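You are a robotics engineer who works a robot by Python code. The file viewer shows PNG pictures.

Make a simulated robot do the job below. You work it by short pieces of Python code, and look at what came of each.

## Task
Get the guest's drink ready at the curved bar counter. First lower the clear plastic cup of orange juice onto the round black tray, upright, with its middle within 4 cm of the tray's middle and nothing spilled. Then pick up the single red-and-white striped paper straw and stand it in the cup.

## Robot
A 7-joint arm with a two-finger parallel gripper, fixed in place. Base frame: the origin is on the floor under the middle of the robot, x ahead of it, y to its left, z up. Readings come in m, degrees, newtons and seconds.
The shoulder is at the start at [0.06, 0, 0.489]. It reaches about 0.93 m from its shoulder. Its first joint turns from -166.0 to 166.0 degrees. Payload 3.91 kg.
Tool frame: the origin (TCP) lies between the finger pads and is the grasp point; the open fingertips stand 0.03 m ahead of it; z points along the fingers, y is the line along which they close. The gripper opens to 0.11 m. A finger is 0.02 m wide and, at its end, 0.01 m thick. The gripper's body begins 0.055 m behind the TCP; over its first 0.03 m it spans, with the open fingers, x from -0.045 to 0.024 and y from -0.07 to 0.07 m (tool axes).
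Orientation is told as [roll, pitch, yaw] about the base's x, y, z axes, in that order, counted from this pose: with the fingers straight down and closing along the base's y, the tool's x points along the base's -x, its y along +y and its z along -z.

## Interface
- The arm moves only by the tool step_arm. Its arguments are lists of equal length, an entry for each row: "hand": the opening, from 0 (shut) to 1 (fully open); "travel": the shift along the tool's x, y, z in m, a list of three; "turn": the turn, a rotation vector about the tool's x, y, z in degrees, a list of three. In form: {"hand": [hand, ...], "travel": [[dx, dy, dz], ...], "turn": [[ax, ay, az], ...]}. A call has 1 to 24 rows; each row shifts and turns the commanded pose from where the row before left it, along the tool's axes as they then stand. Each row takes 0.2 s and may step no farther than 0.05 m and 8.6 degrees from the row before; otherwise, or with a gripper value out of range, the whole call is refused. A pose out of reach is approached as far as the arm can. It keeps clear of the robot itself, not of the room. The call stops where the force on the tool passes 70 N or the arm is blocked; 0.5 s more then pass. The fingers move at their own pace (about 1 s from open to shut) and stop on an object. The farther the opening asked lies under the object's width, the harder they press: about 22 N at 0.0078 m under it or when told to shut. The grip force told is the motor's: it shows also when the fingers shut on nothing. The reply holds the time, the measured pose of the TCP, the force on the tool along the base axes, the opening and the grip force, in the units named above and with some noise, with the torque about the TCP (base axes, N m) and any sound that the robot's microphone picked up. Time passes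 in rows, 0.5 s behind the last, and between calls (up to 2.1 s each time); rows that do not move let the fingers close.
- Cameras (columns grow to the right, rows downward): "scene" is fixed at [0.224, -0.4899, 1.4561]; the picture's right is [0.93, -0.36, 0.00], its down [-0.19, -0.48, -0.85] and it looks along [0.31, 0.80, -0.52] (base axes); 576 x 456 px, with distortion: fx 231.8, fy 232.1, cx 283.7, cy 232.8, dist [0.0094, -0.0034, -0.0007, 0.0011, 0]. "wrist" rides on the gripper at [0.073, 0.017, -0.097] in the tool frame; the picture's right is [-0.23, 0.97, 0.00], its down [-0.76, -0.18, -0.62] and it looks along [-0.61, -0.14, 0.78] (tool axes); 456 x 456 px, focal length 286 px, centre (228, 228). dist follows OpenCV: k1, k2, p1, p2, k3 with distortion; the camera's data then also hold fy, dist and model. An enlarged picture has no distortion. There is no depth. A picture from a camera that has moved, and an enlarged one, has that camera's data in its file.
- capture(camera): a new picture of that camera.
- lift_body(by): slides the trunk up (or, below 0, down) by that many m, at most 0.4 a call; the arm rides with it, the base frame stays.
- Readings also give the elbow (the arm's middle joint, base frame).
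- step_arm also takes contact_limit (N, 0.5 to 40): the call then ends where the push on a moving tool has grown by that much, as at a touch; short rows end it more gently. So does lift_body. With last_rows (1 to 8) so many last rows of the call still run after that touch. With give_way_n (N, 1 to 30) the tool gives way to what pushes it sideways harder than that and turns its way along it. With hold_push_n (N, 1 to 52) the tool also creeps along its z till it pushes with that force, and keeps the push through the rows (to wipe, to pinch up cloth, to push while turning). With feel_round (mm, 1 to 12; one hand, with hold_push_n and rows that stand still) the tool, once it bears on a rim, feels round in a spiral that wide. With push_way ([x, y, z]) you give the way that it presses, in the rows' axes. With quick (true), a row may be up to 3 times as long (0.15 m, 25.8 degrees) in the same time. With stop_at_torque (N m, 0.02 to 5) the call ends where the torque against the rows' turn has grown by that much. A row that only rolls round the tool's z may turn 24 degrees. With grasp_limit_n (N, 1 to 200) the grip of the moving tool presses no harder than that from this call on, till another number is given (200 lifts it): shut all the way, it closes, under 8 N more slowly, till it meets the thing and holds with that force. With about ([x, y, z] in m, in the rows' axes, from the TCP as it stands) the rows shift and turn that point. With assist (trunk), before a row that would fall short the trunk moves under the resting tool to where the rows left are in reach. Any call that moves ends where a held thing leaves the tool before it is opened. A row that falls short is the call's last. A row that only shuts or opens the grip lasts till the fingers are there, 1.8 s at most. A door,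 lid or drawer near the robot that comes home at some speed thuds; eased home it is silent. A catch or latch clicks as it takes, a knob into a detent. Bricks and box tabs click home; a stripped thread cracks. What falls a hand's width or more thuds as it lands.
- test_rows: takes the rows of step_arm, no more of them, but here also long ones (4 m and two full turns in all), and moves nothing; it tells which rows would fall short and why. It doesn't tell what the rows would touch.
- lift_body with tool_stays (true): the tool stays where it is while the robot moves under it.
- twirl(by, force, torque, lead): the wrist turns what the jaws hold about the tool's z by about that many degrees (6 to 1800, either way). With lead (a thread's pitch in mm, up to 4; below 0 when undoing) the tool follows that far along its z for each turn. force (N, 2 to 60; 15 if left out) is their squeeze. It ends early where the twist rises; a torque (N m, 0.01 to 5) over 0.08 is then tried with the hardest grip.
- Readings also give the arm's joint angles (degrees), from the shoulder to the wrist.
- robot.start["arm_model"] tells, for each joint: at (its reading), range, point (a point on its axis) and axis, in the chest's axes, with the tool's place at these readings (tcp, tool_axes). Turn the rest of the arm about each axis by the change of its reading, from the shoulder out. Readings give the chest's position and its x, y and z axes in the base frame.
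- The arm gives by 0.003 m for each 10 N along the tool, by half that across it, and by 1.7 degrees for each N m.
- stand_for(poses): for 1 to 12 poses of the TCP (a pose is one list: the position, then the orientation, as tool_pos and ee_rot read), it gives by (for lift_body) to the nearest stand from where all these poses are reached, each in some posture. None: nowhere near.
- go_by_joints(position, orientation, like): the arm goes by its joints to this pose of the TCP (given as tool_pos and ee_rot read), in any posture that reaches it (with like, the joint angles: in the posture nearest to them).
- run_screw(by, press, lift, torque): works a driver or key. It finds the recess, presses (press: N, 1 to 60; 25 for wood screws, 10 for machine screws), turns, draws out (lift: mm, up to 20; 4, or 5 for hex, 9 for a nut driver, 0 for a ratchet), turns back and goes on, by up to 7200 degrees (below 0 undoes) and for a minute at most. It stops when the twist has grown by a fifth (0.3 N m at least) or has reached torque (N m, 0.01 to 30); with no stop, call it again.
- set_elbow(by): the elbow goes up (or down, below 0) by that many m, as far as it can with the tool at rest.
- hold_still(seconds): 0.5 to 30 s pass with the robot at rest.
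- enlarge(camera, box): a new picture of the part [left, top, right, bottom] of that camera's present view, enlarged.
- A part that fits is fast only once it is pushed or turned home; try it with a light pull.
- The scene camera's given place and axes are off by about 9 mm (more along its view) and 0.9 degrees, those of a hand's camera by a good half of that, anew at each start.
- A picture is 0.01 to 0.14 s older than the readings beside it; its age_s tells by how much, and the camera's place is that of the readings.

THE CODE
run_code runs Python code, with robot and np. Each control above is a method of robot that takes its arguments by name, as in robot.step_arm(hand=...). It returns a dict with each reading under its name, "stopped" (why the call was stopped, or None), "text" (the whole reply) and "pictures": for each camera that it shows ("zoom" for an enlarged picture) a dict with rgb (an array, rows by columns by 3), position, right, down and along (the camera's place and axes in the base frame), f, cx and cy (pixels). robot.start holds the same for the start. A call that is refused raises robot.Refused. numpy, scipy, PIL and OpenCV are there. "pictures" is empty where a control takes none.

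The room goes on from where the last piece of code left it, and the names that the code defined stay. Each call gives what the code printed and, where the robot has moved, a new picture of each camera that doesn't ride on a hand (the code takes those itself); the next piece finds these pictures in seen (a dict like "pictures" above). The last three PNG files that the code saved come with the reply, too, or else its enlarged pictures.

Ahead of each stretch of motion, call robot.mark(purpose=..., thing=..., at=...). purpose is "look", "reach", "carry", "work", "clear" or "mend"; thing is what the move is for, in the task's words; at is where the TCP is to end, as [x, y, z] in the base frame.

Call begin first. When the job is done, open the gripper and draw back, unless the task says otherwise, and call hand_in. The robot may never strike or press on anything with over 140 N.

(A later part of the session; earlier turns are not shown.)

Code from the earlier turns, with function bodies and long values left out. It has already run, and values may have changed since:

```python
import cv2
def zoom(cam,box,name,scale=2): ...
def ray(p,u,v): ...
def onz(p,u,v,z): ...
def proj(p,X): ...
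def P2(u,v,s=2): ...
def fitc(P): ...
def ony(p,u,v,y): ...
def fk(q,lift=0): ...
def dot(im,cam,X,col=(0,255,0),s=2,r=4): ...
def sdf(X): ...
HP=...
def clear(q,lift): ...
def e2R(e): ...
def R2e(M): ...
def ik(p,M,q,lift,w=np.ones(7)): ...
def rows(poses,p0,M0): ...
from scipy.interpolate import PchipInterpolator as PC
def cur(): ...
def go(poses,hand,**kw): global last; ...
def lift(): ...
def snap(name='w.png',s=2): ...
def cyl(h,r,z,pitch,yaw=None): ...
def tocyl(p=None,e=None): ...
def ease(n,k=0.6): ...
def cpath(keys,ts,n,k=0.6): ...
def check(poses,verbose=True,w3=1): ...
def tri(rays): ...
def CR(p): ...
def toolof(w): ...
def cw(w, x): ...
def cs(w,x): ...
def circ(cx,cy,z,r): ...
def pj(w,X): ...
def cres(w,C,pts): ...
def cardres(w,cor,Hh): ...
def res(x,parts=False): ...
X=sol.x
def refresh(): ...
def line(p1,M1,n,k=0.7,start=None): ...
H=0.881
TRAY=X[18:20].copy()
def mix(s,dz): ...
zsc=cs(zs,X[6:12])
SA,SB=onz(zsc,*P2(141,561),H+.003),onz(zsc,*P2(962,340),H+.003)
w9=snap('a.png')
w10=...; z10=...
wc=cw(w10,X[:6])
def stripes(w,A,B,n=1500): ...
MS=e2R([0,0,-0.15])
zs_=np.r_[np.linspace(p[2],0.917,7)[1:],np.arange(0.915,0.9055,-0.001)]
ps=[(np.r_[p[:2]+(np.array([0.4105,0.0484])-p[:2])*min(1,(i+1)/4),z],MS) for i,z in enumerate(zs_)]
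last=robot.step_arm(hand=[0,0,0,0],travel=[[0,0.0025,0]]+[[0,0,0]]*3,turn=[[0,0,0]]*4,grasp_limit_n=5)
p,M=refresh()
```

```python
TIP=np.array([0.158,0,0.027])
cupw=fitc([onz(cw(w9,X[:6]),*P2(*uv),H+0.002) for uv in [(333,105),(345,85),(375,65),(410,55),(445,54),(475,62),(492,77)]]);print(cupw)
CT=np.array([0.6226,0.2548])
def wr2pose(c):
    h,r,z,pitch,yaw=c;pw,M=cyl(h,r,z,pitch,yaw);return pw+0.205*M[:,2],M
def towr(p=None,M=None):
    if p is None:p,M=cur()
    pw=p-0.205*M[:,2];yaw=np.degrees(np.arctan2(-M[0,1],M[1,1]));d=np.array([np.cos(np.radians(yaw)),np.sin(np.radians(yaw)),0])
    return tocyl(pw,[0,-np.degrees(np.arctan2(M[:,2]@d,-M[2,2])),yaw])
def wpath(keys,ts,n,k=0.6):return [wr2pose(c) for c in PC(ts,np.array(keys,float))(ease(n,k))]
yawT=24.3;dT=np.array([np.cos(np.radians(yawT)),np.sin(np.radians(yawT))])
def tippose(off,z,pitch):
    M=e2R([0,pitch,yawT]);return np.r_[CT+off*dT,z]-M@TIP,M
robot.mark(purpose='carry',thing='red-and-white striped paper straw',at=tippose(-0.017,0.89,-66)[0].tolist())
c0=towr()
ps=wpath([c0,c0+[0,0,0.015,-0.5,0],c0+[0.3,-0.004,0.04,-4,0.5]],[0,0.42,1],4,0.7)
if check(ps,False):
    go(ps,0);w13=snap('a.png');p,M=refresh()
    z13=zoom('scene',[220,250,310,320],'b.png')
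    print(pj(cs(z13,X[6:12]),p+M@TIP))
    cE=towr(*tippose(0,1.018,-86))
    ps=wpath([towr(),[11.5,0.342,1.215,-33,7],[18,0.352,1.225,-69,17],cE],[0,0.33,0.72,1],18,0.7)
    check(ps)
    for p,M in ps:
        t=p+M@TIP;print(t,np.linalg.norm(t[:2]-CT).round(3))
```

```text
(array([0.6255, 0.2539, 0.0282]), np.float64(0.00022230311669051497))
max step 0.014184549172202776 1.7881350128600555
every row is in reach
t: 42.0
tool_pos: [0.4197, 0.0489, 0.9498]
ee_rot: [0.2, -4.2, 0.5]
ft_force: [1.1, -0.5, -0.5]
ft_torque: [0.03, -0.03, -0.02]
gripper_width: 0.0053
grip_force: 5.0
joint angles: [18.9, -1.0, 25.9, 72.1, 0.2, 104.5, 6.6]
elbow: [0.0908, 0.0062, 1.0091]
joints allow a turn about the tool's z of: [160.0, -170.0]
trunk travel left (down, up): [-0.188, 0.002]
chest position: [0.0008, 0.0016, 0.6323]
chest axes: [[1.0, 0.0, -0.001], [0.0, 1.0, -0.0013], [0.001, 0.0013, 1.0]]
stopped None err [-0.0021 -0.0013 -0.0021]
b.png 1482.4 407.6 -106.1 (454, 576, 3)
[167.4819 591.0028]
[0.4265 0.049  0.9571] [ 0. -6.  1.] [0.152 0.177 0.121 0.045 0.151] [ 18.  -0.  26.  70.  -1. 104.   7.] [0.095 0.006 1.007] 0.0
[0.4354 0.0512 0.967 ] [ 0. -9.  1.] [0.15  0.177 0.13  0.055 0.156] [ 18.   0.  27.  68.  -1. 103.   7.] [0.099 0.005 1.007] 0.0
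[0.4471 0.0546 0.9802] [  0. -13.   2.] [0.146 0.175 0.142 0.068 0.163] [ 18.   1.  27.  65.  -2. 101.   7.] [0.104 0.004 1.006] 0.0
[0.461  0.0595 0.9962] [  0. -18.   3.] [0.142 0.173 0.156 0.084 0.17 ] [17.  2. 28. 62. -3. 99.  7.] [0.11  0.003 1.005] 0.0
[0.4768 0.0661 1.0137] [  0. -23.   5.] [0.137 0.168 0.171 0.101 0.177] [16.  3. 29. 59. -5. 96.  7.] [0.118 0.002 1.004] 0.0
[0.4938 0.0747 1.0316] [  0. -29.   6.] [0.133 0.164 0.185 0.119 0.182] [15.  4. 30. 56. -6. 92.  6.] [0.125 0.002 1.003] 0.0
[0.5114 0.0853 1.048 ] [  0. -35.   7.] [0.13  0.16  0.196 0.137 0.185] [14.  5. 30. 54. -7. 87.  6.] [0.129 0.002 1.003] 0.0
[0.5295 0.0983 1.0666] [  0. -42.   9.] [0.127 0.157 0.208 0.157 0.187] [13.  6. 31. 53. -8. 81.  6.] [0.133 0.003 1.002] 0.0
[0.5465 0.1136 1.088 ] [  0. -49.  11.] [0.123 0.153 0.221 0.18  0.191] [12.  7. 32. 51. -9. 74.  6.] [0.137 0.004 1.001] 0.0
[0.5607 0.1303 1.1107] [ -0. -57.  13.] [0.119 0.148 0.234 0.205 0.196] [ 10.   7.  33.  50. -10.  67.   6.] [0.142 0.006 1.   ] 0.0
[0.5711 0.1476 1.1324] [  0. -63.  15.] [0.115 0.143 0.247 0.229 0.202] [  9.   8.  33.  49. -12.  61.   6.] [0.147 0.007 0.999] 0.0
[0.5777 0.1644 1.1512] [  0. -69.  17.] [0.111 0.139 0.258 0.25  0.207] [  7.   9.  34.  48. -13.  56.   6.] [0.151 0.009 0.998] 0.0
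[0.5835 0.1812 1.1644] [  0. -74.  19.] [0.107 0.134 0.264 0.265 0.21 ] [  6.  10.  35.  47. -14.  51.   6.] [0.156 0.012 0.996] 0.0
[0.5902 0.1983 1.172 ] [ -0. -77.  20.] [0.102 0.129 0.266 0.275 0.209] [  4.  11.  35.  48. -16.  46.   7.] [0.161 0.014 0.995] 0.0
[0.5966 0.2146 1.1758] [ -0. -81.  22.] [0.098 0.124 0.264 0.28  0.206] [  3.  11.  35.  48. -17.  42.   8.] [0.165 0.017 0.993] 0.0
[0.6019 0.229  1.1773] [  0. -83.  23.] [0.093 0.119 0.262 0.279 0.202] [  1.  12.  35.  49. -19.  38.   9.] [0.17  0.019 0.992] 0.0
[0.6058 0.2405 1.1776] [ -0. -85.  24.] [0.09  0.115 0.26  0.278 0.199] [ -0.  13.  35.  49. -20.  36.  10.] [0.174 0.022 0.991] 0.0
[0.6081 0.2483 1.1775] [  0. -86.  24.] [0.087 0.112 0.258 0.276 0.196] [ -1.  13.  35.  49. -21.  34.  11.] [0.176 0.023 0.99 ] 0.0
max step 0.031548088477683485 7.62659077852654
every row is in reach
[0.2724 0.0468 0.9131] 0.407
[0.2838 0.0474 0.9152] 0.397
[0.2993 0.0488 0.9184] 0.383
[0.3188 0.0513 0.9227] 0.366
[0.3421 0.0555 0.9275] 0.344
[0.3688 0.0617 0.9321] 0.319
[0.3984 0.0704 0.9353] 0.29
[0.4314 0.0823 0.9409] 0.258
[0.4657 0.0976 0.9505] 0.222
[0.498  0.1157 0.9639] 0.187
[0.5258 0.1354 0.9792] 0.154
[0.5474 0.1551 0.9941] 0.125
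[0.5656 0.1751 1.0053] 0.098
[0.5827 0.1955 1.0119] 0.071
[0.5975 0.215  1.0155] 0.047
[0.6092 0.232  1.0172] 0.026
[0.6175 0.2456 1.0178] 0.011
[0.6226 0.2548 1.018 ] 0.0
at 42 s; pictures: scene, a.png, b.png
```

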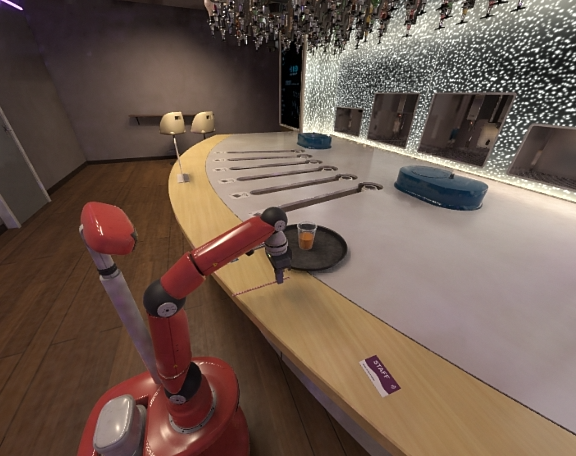

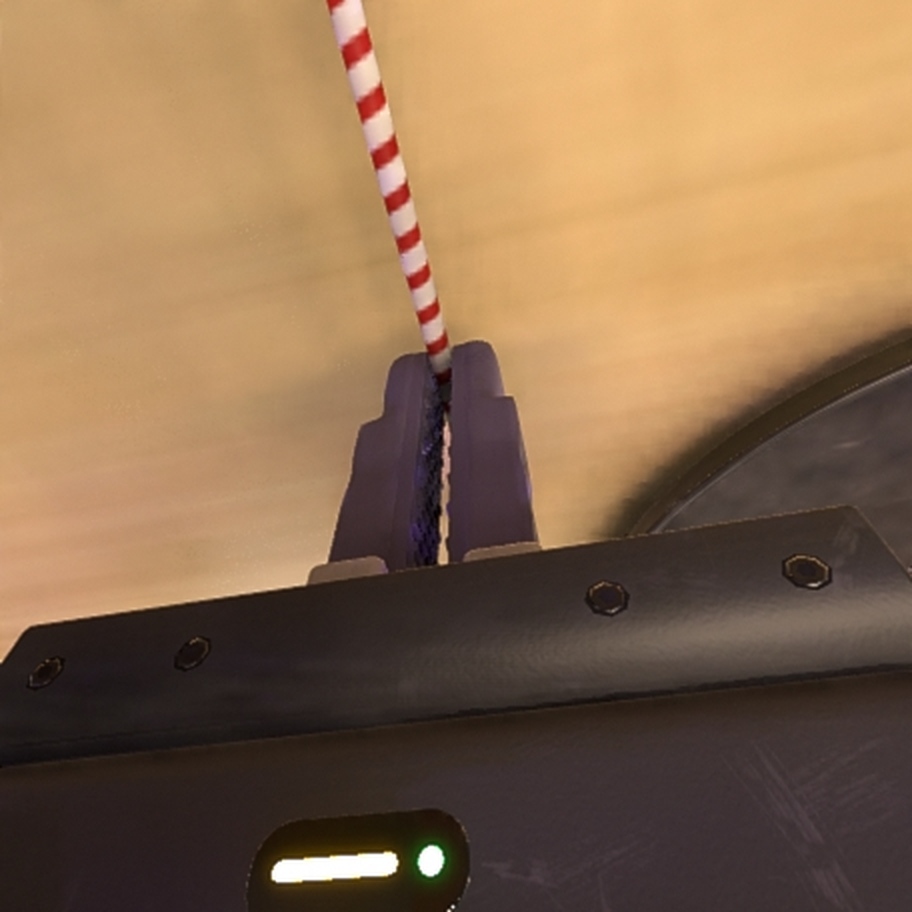

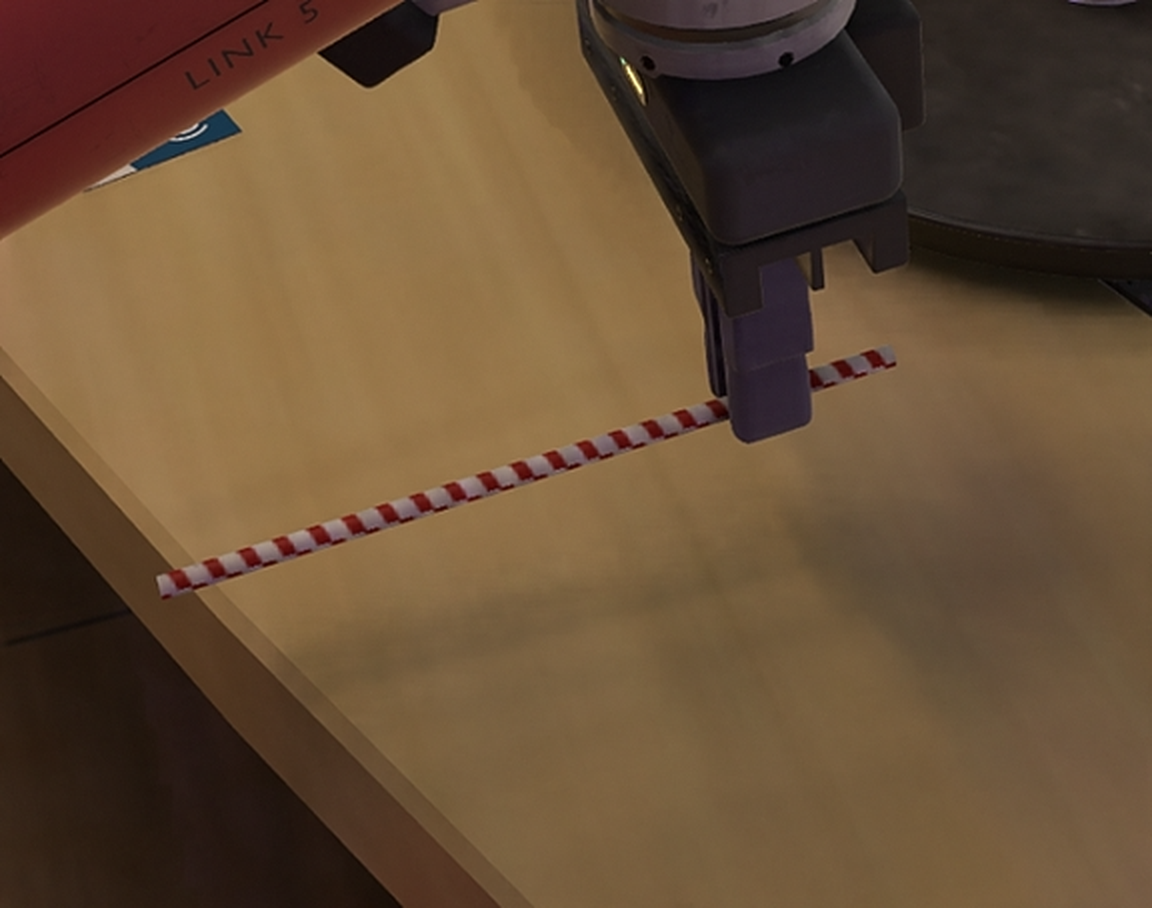

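```python
go(ps,0);w14=snap('a.png');p,M=refresh();print(p+M@TIP)
z14=zoom('scene',[255,160,370,260],'b.png')
print(pj(cs(z14,X[6:12]),p+M@TIP),pj(cs(z14,X[6:12]),np.r_[CT,0.988]))
CT=np.array([0.6235,0.2543])
t=p+M@TIP
keys=[[*(t[:2]-CT),t[2],towr()[3]],[*(-0.004*dT),0.965,-81],[*(-0.012*dT),0.915,-71],[*(-0.016*dT),0.8905,-66]]
ps=[]
for k in PC([0,0.38,0.78,1],np.array(keys))(ease(13,0.85)):
    M=e2R([0,k[3],yawT]);ps.append((np.r_[CT+k[:2],k[2]]-M@TIP,M))
check(ps)
for p,M in ps:
    t=p+M@TIP;u=t-M[:,0]*(0.988-t[2])/-M[2,0];print(t,np.linalg.norm(u[:2]-CT).round(4))
```

```text
t: 46.1
tool_pos: [0.6093, 0.2518, 1.1758]
ee_rot: [-0.4, -85.7, 25.0]
ft_force: [0.1, 0.2, 1.0]
ft_torque: [0.01, -0.01, -0.03]
gripper_width: 0.0053
grip_force: 5.7
joint angles: [-1.7, 12.5, 33.2, 50.3, -18.6, 33.6, 9.5]
elbow: [0.1709, 0.0221, 0.9908]
joints allow a turn about the tool's z of: [170.0, -200.0]
trunk travel left (down, up): [-0.188, 0.002]
chest position: [0.0012, 0.002, 0.6323]
chest axes: [[1.0, 0.0, -0.0016], [0.0, 1.0, -0.0019], [0.0016, 0.0019, 1.0]]
stopped None err [ 0.0012  0.0035 -0.0017]
[0.6224 0.258  1.0151]
b.png 1056.3 157.2 330.6 (454, 576, 3)
[527.1926 542.8102] [527.1257 597.6825]
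[0.6091 0.2516 1.1712] [  0. -85.  24.] [0.088 0.114 0.252 0.271 0.191] [ -3.  13.  33.  50. -20.  33.  11.] [0.174 0.025 0.99 ] 0.0
[0.61   0.2512 1.1644] [  0. -85.  24.] [0.091 0.117 0.246 0.264 0.185] [ -2.  12.  33.  52. -19.  33.  10.] [0.171 0.024 0.991] 0.0
[0.6116 0.251  1.155 ] [ -0. -84.  24.] [0.094 0.12  0.238 0.256 0.177] [ -1.  12.  33.  54. -18.  32.  10.] [0.168 0.022 0.992] 0.0
[0.6138 0.251  1.1435] [ -0. -83.  24.] [0.096 0.122 0.228 0.245 0.168] [ -0.  11.  33.  56. -18.  31.  10.] [0.166 0.021 0.993] 0.0
[0.6168 0.2515 1.1306] [  0. -82.  24.] [0.097 0.122 0.218 0.234 0.158] [  0.  11.  33.  58. -17.  31.  10.] [0.165 0.02  0.993] 0.0
[0.6205 0.2527 1.1169] [ -0. -80.  24.] [0.096 0.12  0.207 0.221 0.149] [  0.  12.  33.  59. -17.  32.  10.] [0.167 0.02  0.993] 0.0
[0.6254 0.2548 1.1027] [ -0. -77.  24.] [0.09  0.115 0.197 0.205 0.14 ] [ -0.  13.  33.  58. -18.  34.  10.] [0.173 0.021 0.991] 0.0
[0.6307 0.2574 1.0886] [ -0. -74.  24.] [0.083 0.107 0.187 0.19  0.133] [ -1.  14.  33.  57. -18.  37.  10.] [0.181 0.023 0.988] 0.0
[0.6354 0.2597 1.0755] [  0. -71.  24.] [0.077 0.1   0.178 0.175 0.126] [ -2.  15.  33.  57. -19.  39.  10.] [0.189 0.025 0.985] 0.0
[0.6391 0.2613 1.0643] [ -0. -69.  24.] [0.072 0.095 0.17  0.163 0.119] [ -3.  16.  33.  56. -19.  41.  10.] [0.194 0.026 0.983] 0.0
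[0.642  0.2627 1.0553] [ -0. -68.  24.] [0.068 0.091 0.163 0.154 0.114] [ -3.  17.  33.  56. -19.  43.  10.] [0.199 0.028 0.981] 0.0
[0.644  0.2636 1.049 ] [ -0. -67.  24.] [0.065 0.087 0.159 0.147 0.111] [ -3.  17.  33.  55. -19.  43.  10.] [0.202 0.028 0.98 ] 0.0
[0.645  0.264  1.0458] [  0. -66.  24.] [0.063 0.086 0.156 0.143 0.109] [ -4.  18.  33.  55. -19.  44.  10.] [0.203 0.029 0.979] 0.0
max step 0.015273644504328898 2.962792319208521
every row is in reach
[0.6223 0.2575 1.0116] 0.0038
[0.6222 0.2567 1.0047] 0.0032
[0.6218 0.2556 0.9951] 0.0026
[0.6212 0.2543 0.9834] 0.0019
[0.6203 0.2531 0.9704] 0.0009
[0.619  0.252  0.9566] 0.0007
[0.6171 0.2511 0.9426] 0.0033
[0.6149 0.2503 0.9292] 0.0072
[0.6129 0.2495 0.9171] 0.0122
[0.6114 0.2488 0.9069] 0.0172
[0.6102 0.2483 0.8988] 0.0219
[0.6093 0.2479 0.8933] 0.0255
[0.6089 0.2477 0.8905] 0.0274
at 46 s; pictures: scene, a.png, b.png
```

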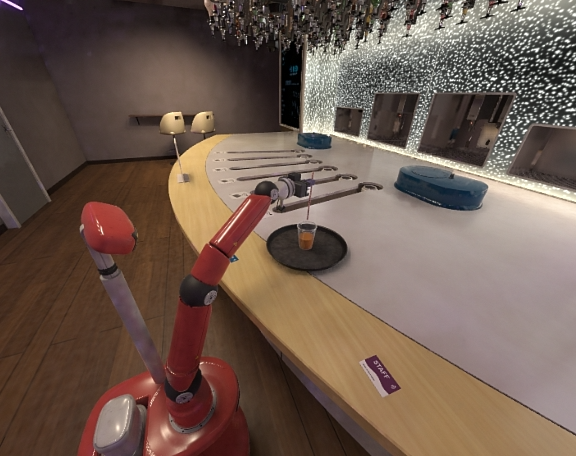

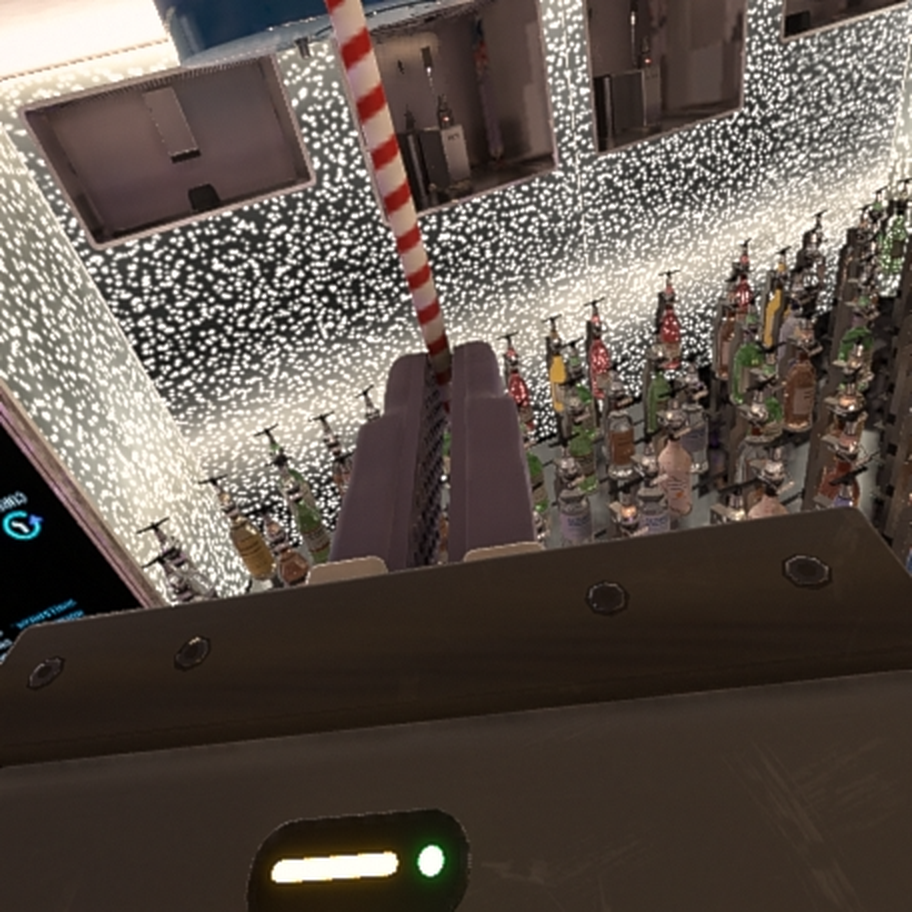

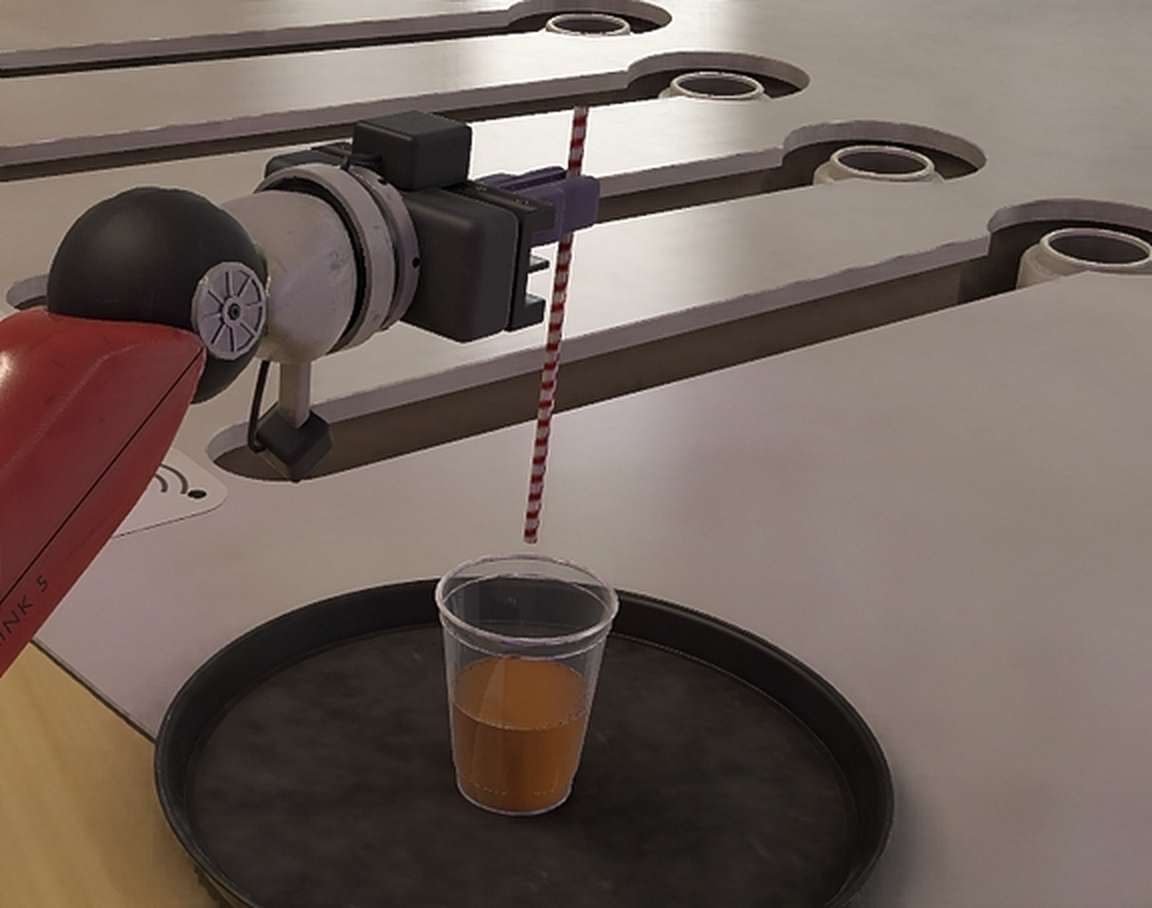

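```python
go(ps,0);w15=snap('a.png');p,M=refresh();print(p+M@TIP,towr())
z15=zoom('scene',[270,190,360,262],'b.png')
```

```text
t: 49.0
tool_pos: [0.6446, 0.2638, 1.048]
ee_rot: [-0.2, -66.3, 24.3]
ft_force: [0.0, 0.5, 0.1]
ft_torque: [0.01, 0.02, 0.0]
gripper_width: 0.0053
grip_force: 5.8
joint angles: [-3.5, 17.1, 31.7, 55.7, -18.3, 43.6, 9.2]
elbow: [0.2012, 0.0282, 0.9849]
joints allow a turn about the tool's z of: [170.0, -200.0]
trunk travel left (down, up): [-0.188, 0.002]
chest position: [0.0009, 0.0014, 0.6345]
chest axes: [[1.0, 0.0, -0.002], [0.0, 1.0, -0.002], [0.002, 0.002, 1.0]]
stopped None err [-0.0004 -0.0002  0.0022]
[0.6099 0.2478 0.8921] [ 24.2607   0.4551   1.1306 -66.1     24.2047]
b.png 1464.5 90.6 270.0 (454, 576, 3)
at 49 s; pictures: scene, a.png, b.png
```

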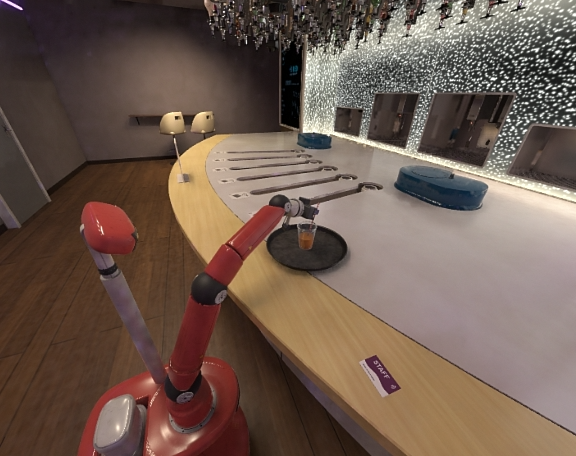

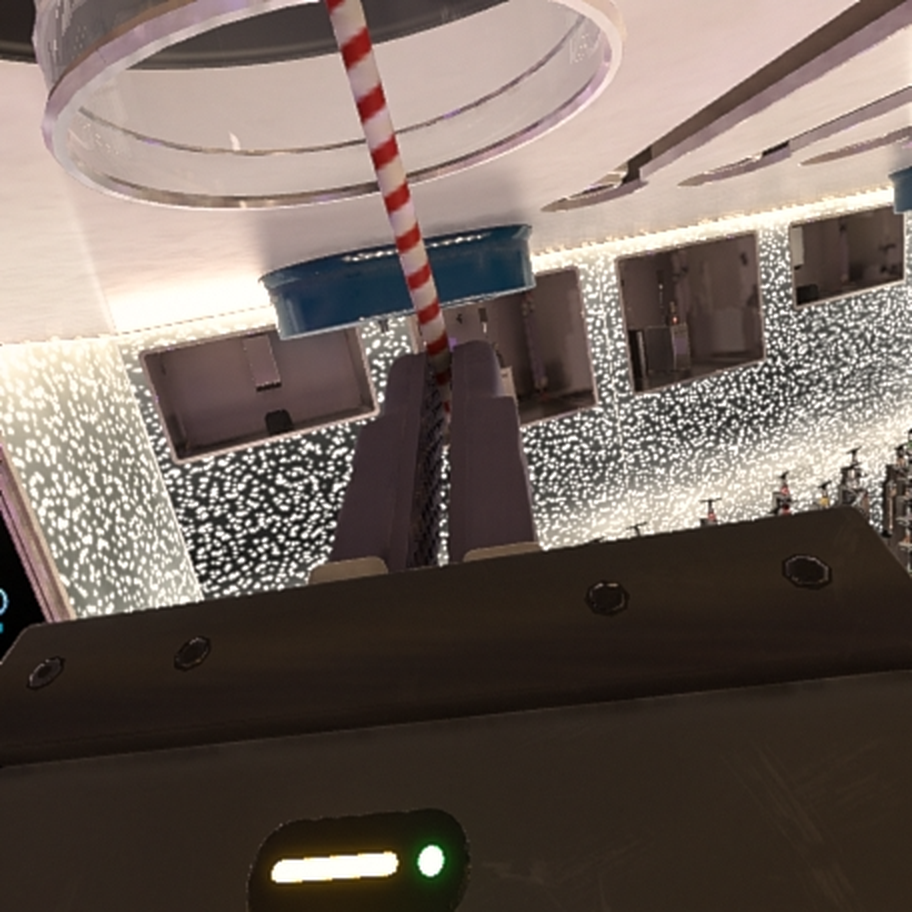

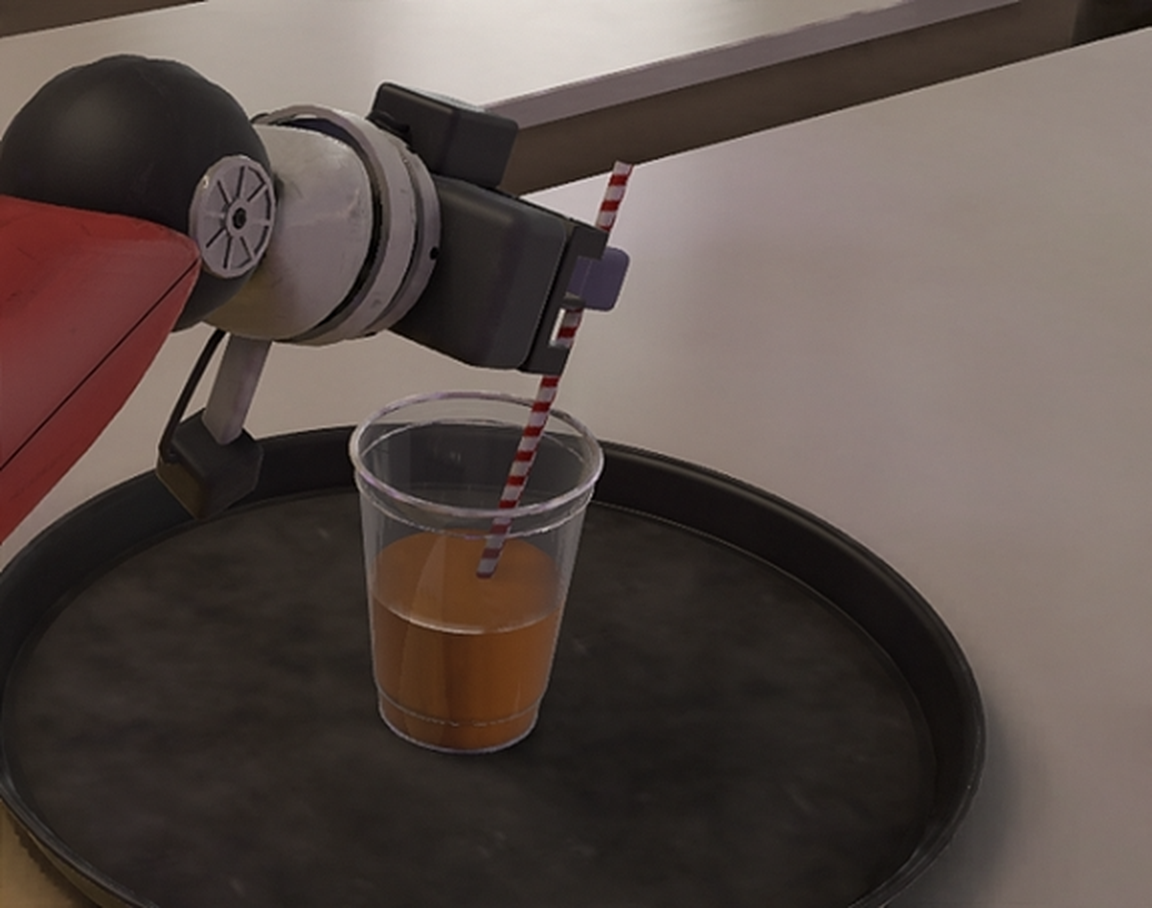

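```python
p,M=cur()
p1=p+np.r_[0.001*dT,-0.003]
back=p1+np.r_[-0.12*dT,0.04]
robot.mark(purpose='clear',thing='red-and-white striped paper straw',at=back.tolist())
ps=[(p1,M),(p1,M)]+line(back,M,7,0.8,start=(p1,M))
go(ps,[0,0.4,0.55,0.7,0.85,1,1,1,1])
w16=snap('a.png');p,M=refresh()
z16=zoom('scene',[255,190,360,280],'b.png')
z17=zoom('scene',[180,180,420,410],'c.png')
```

```text
t: 51.7
tool_pos: [0.5355, 0.2139, 1.0847]
ee_rot: [-0.4, -66.1, 24.5]
ft_force: [0.2, 0.2, -0.1]
ft_torque: [0.0, 0.02, 0.01]
gripper_width: 0.1095
grip_force: 0.1
joint angles: [8.4, -2.6, 30.5, 71.1, 3.5, 45.0, -2.2]
elbow: [0.0769, 0.0179, 1.0108]
joints allow a turn about the tool's z of: [170.0, -170.0]
trunk travel left (down, up): [-0.188, 0.002]
chest position: [0.0009, 0.001, 0.6328]
chest axes: [[1.0, 0.0, -0.0009], [0.0, 1.0, -0.0018], [0.0009, 0.0018, 1.0]]
stopped None err [-0.0019 -0.001   0.0002]
b.png 1171.6 167.9 216.0 (454, 576, 3)
c.png 459.6 256.2 104.3 (454, 576, 3)
at 52 s; pictures: scene, a.png, b.png, c.png
```

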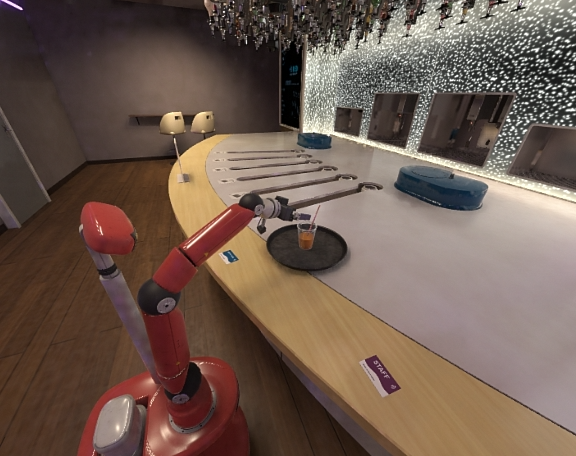

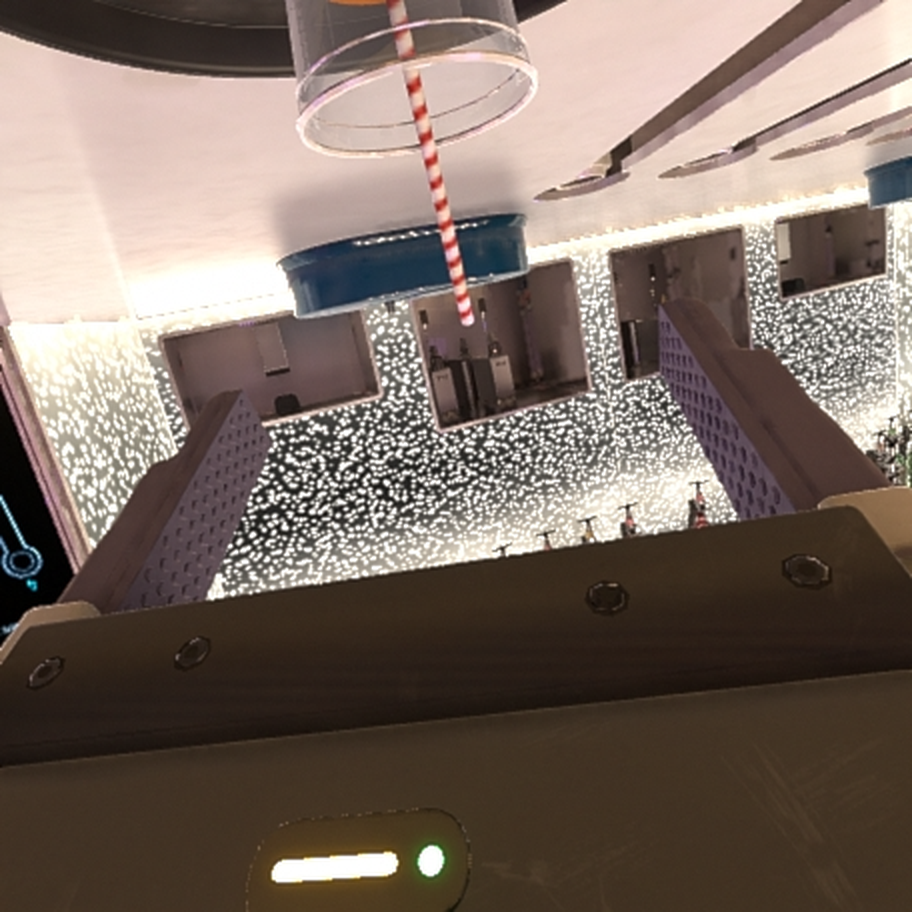

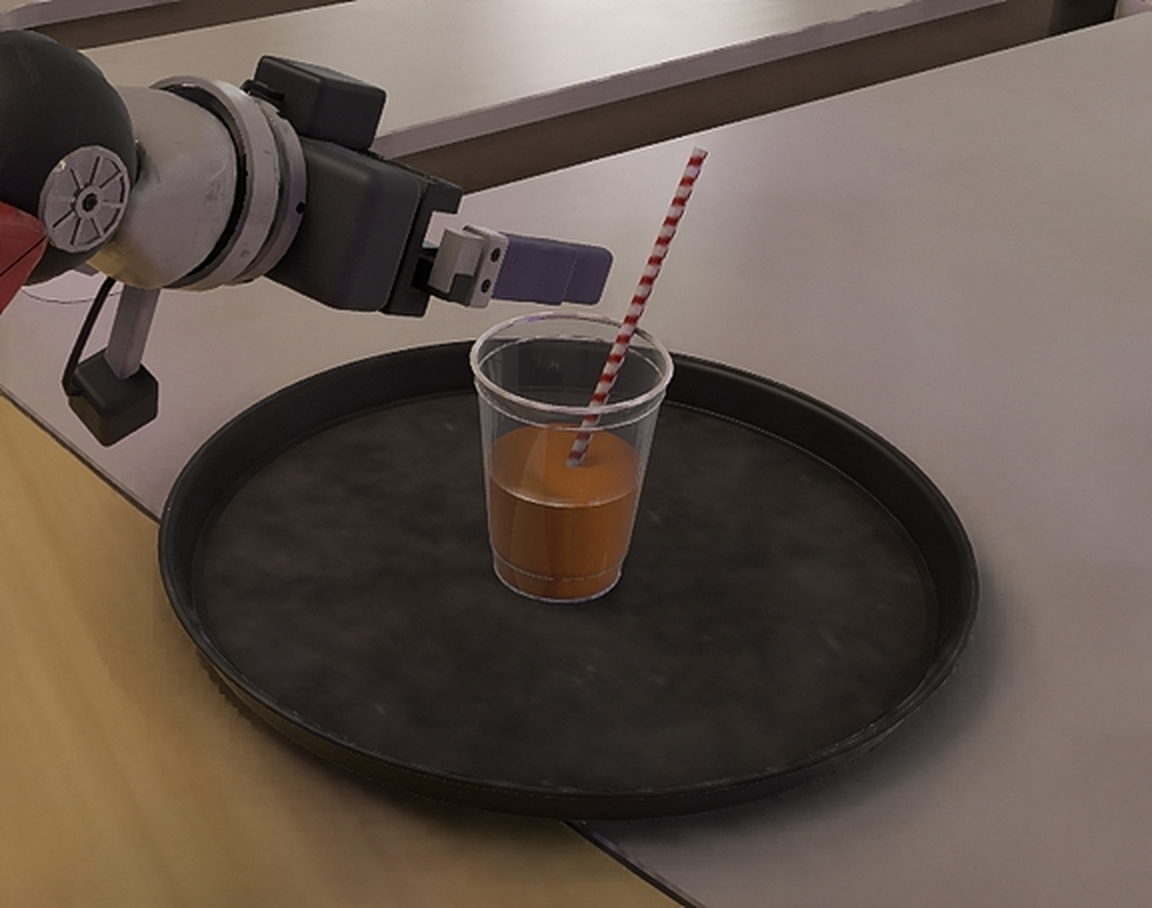

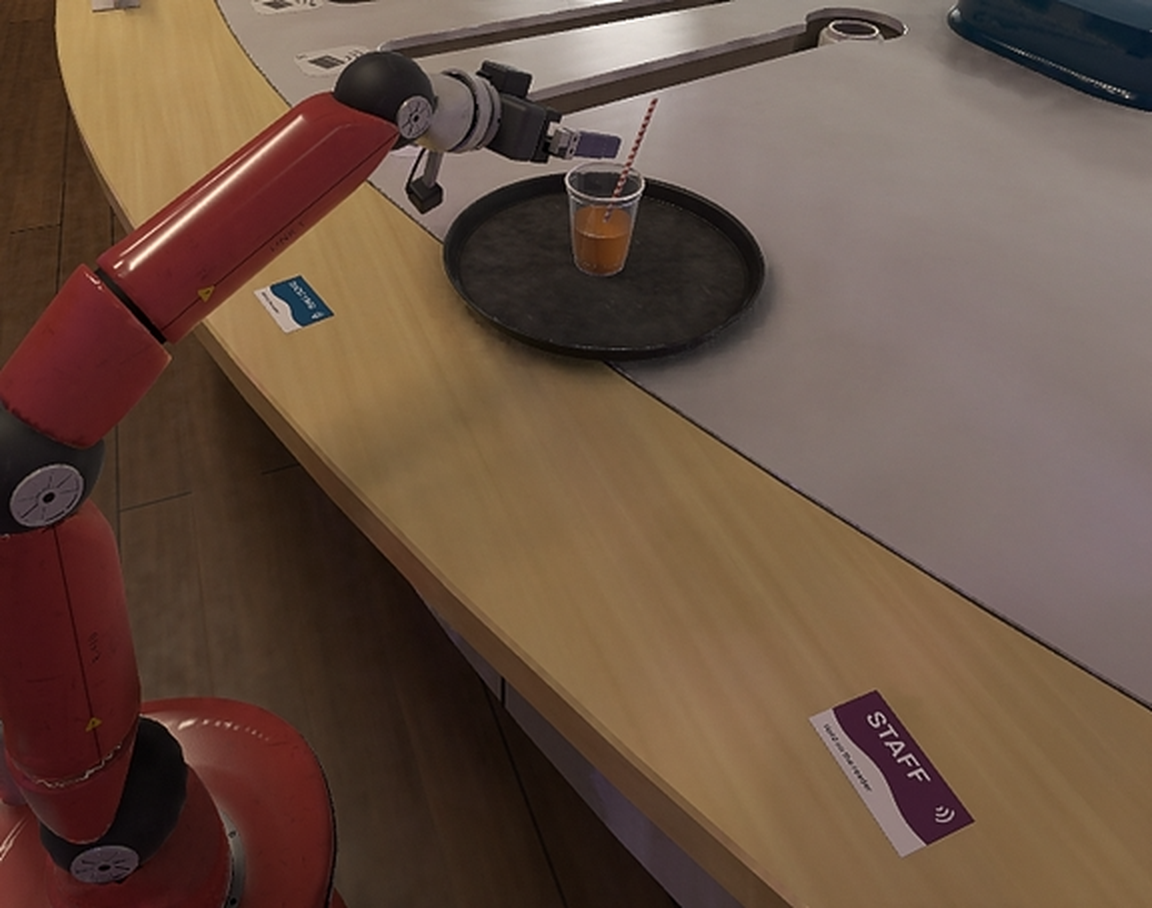

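```python
zz=cs(z16,X[6:12])
cu,_=fitc([onz(zz,*P2(*uv),0.8835) for uv in [(495,572),(505,588),(530,599),(558,602),(590,598),(612,587),(621,572)]])
ty,_=fitc([onz(zz,*P2(*uv),X[20]) for uv in [(158,540),(195,440),(290,375),(420,343),(720,360),(850,415),(945,490),(979,580),(940,685),(840,756),(700,789),(580,796),(430,780),(290,727),(195,643)]])
print(cu,ty,np.linalg.norm(cu[:2]-ty[:2]),np.linalg.norm(cu[:2]-TRAY))
wc=cw(w16,X[:6]);top,e=tri([(wc['position'],ray(wc,*P2(469,323))),(zz['position'],ray(zz,*P2(701,150)))]);print(top,e)
p,M=cur();print('hand to straw top',np.linalg.norm(p+HP@M.T-top,axis=1).min())
z18=zoom('scene',[280,195,340,255],'a.png')
```

```text
[0.6231 0.2576 0.0284] [0.6225 0.2536 0.178 ] 0.003964502964709946 0.006838801479038393
[0.6904 0.2811 1.0625] [0.0002, 0.0002]
hand to straw top 0.15210659040307903
a.png 1758.2 88.6 286.3 (454, 576, 3)
at 52 s; pictures: a.png
```

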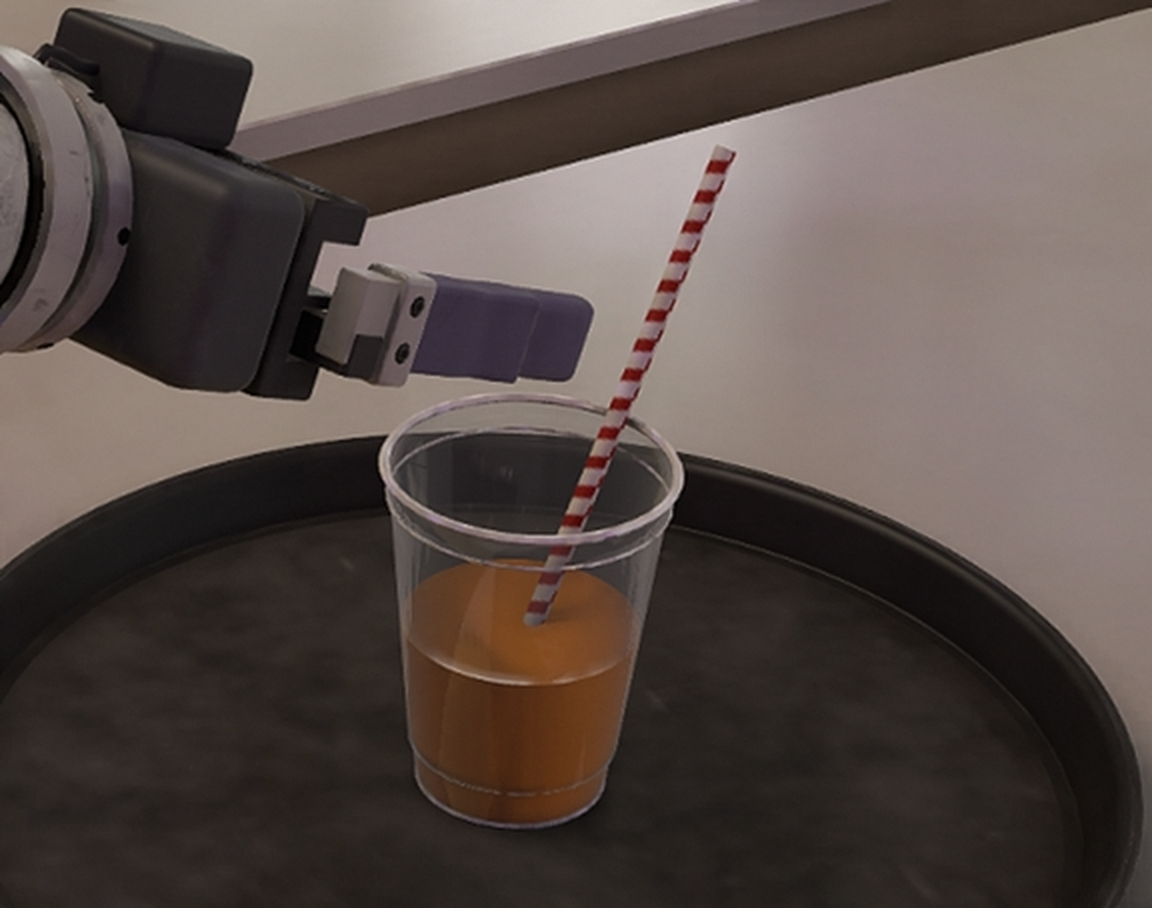

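Request:
hand_in()

```text
Handed in.
```

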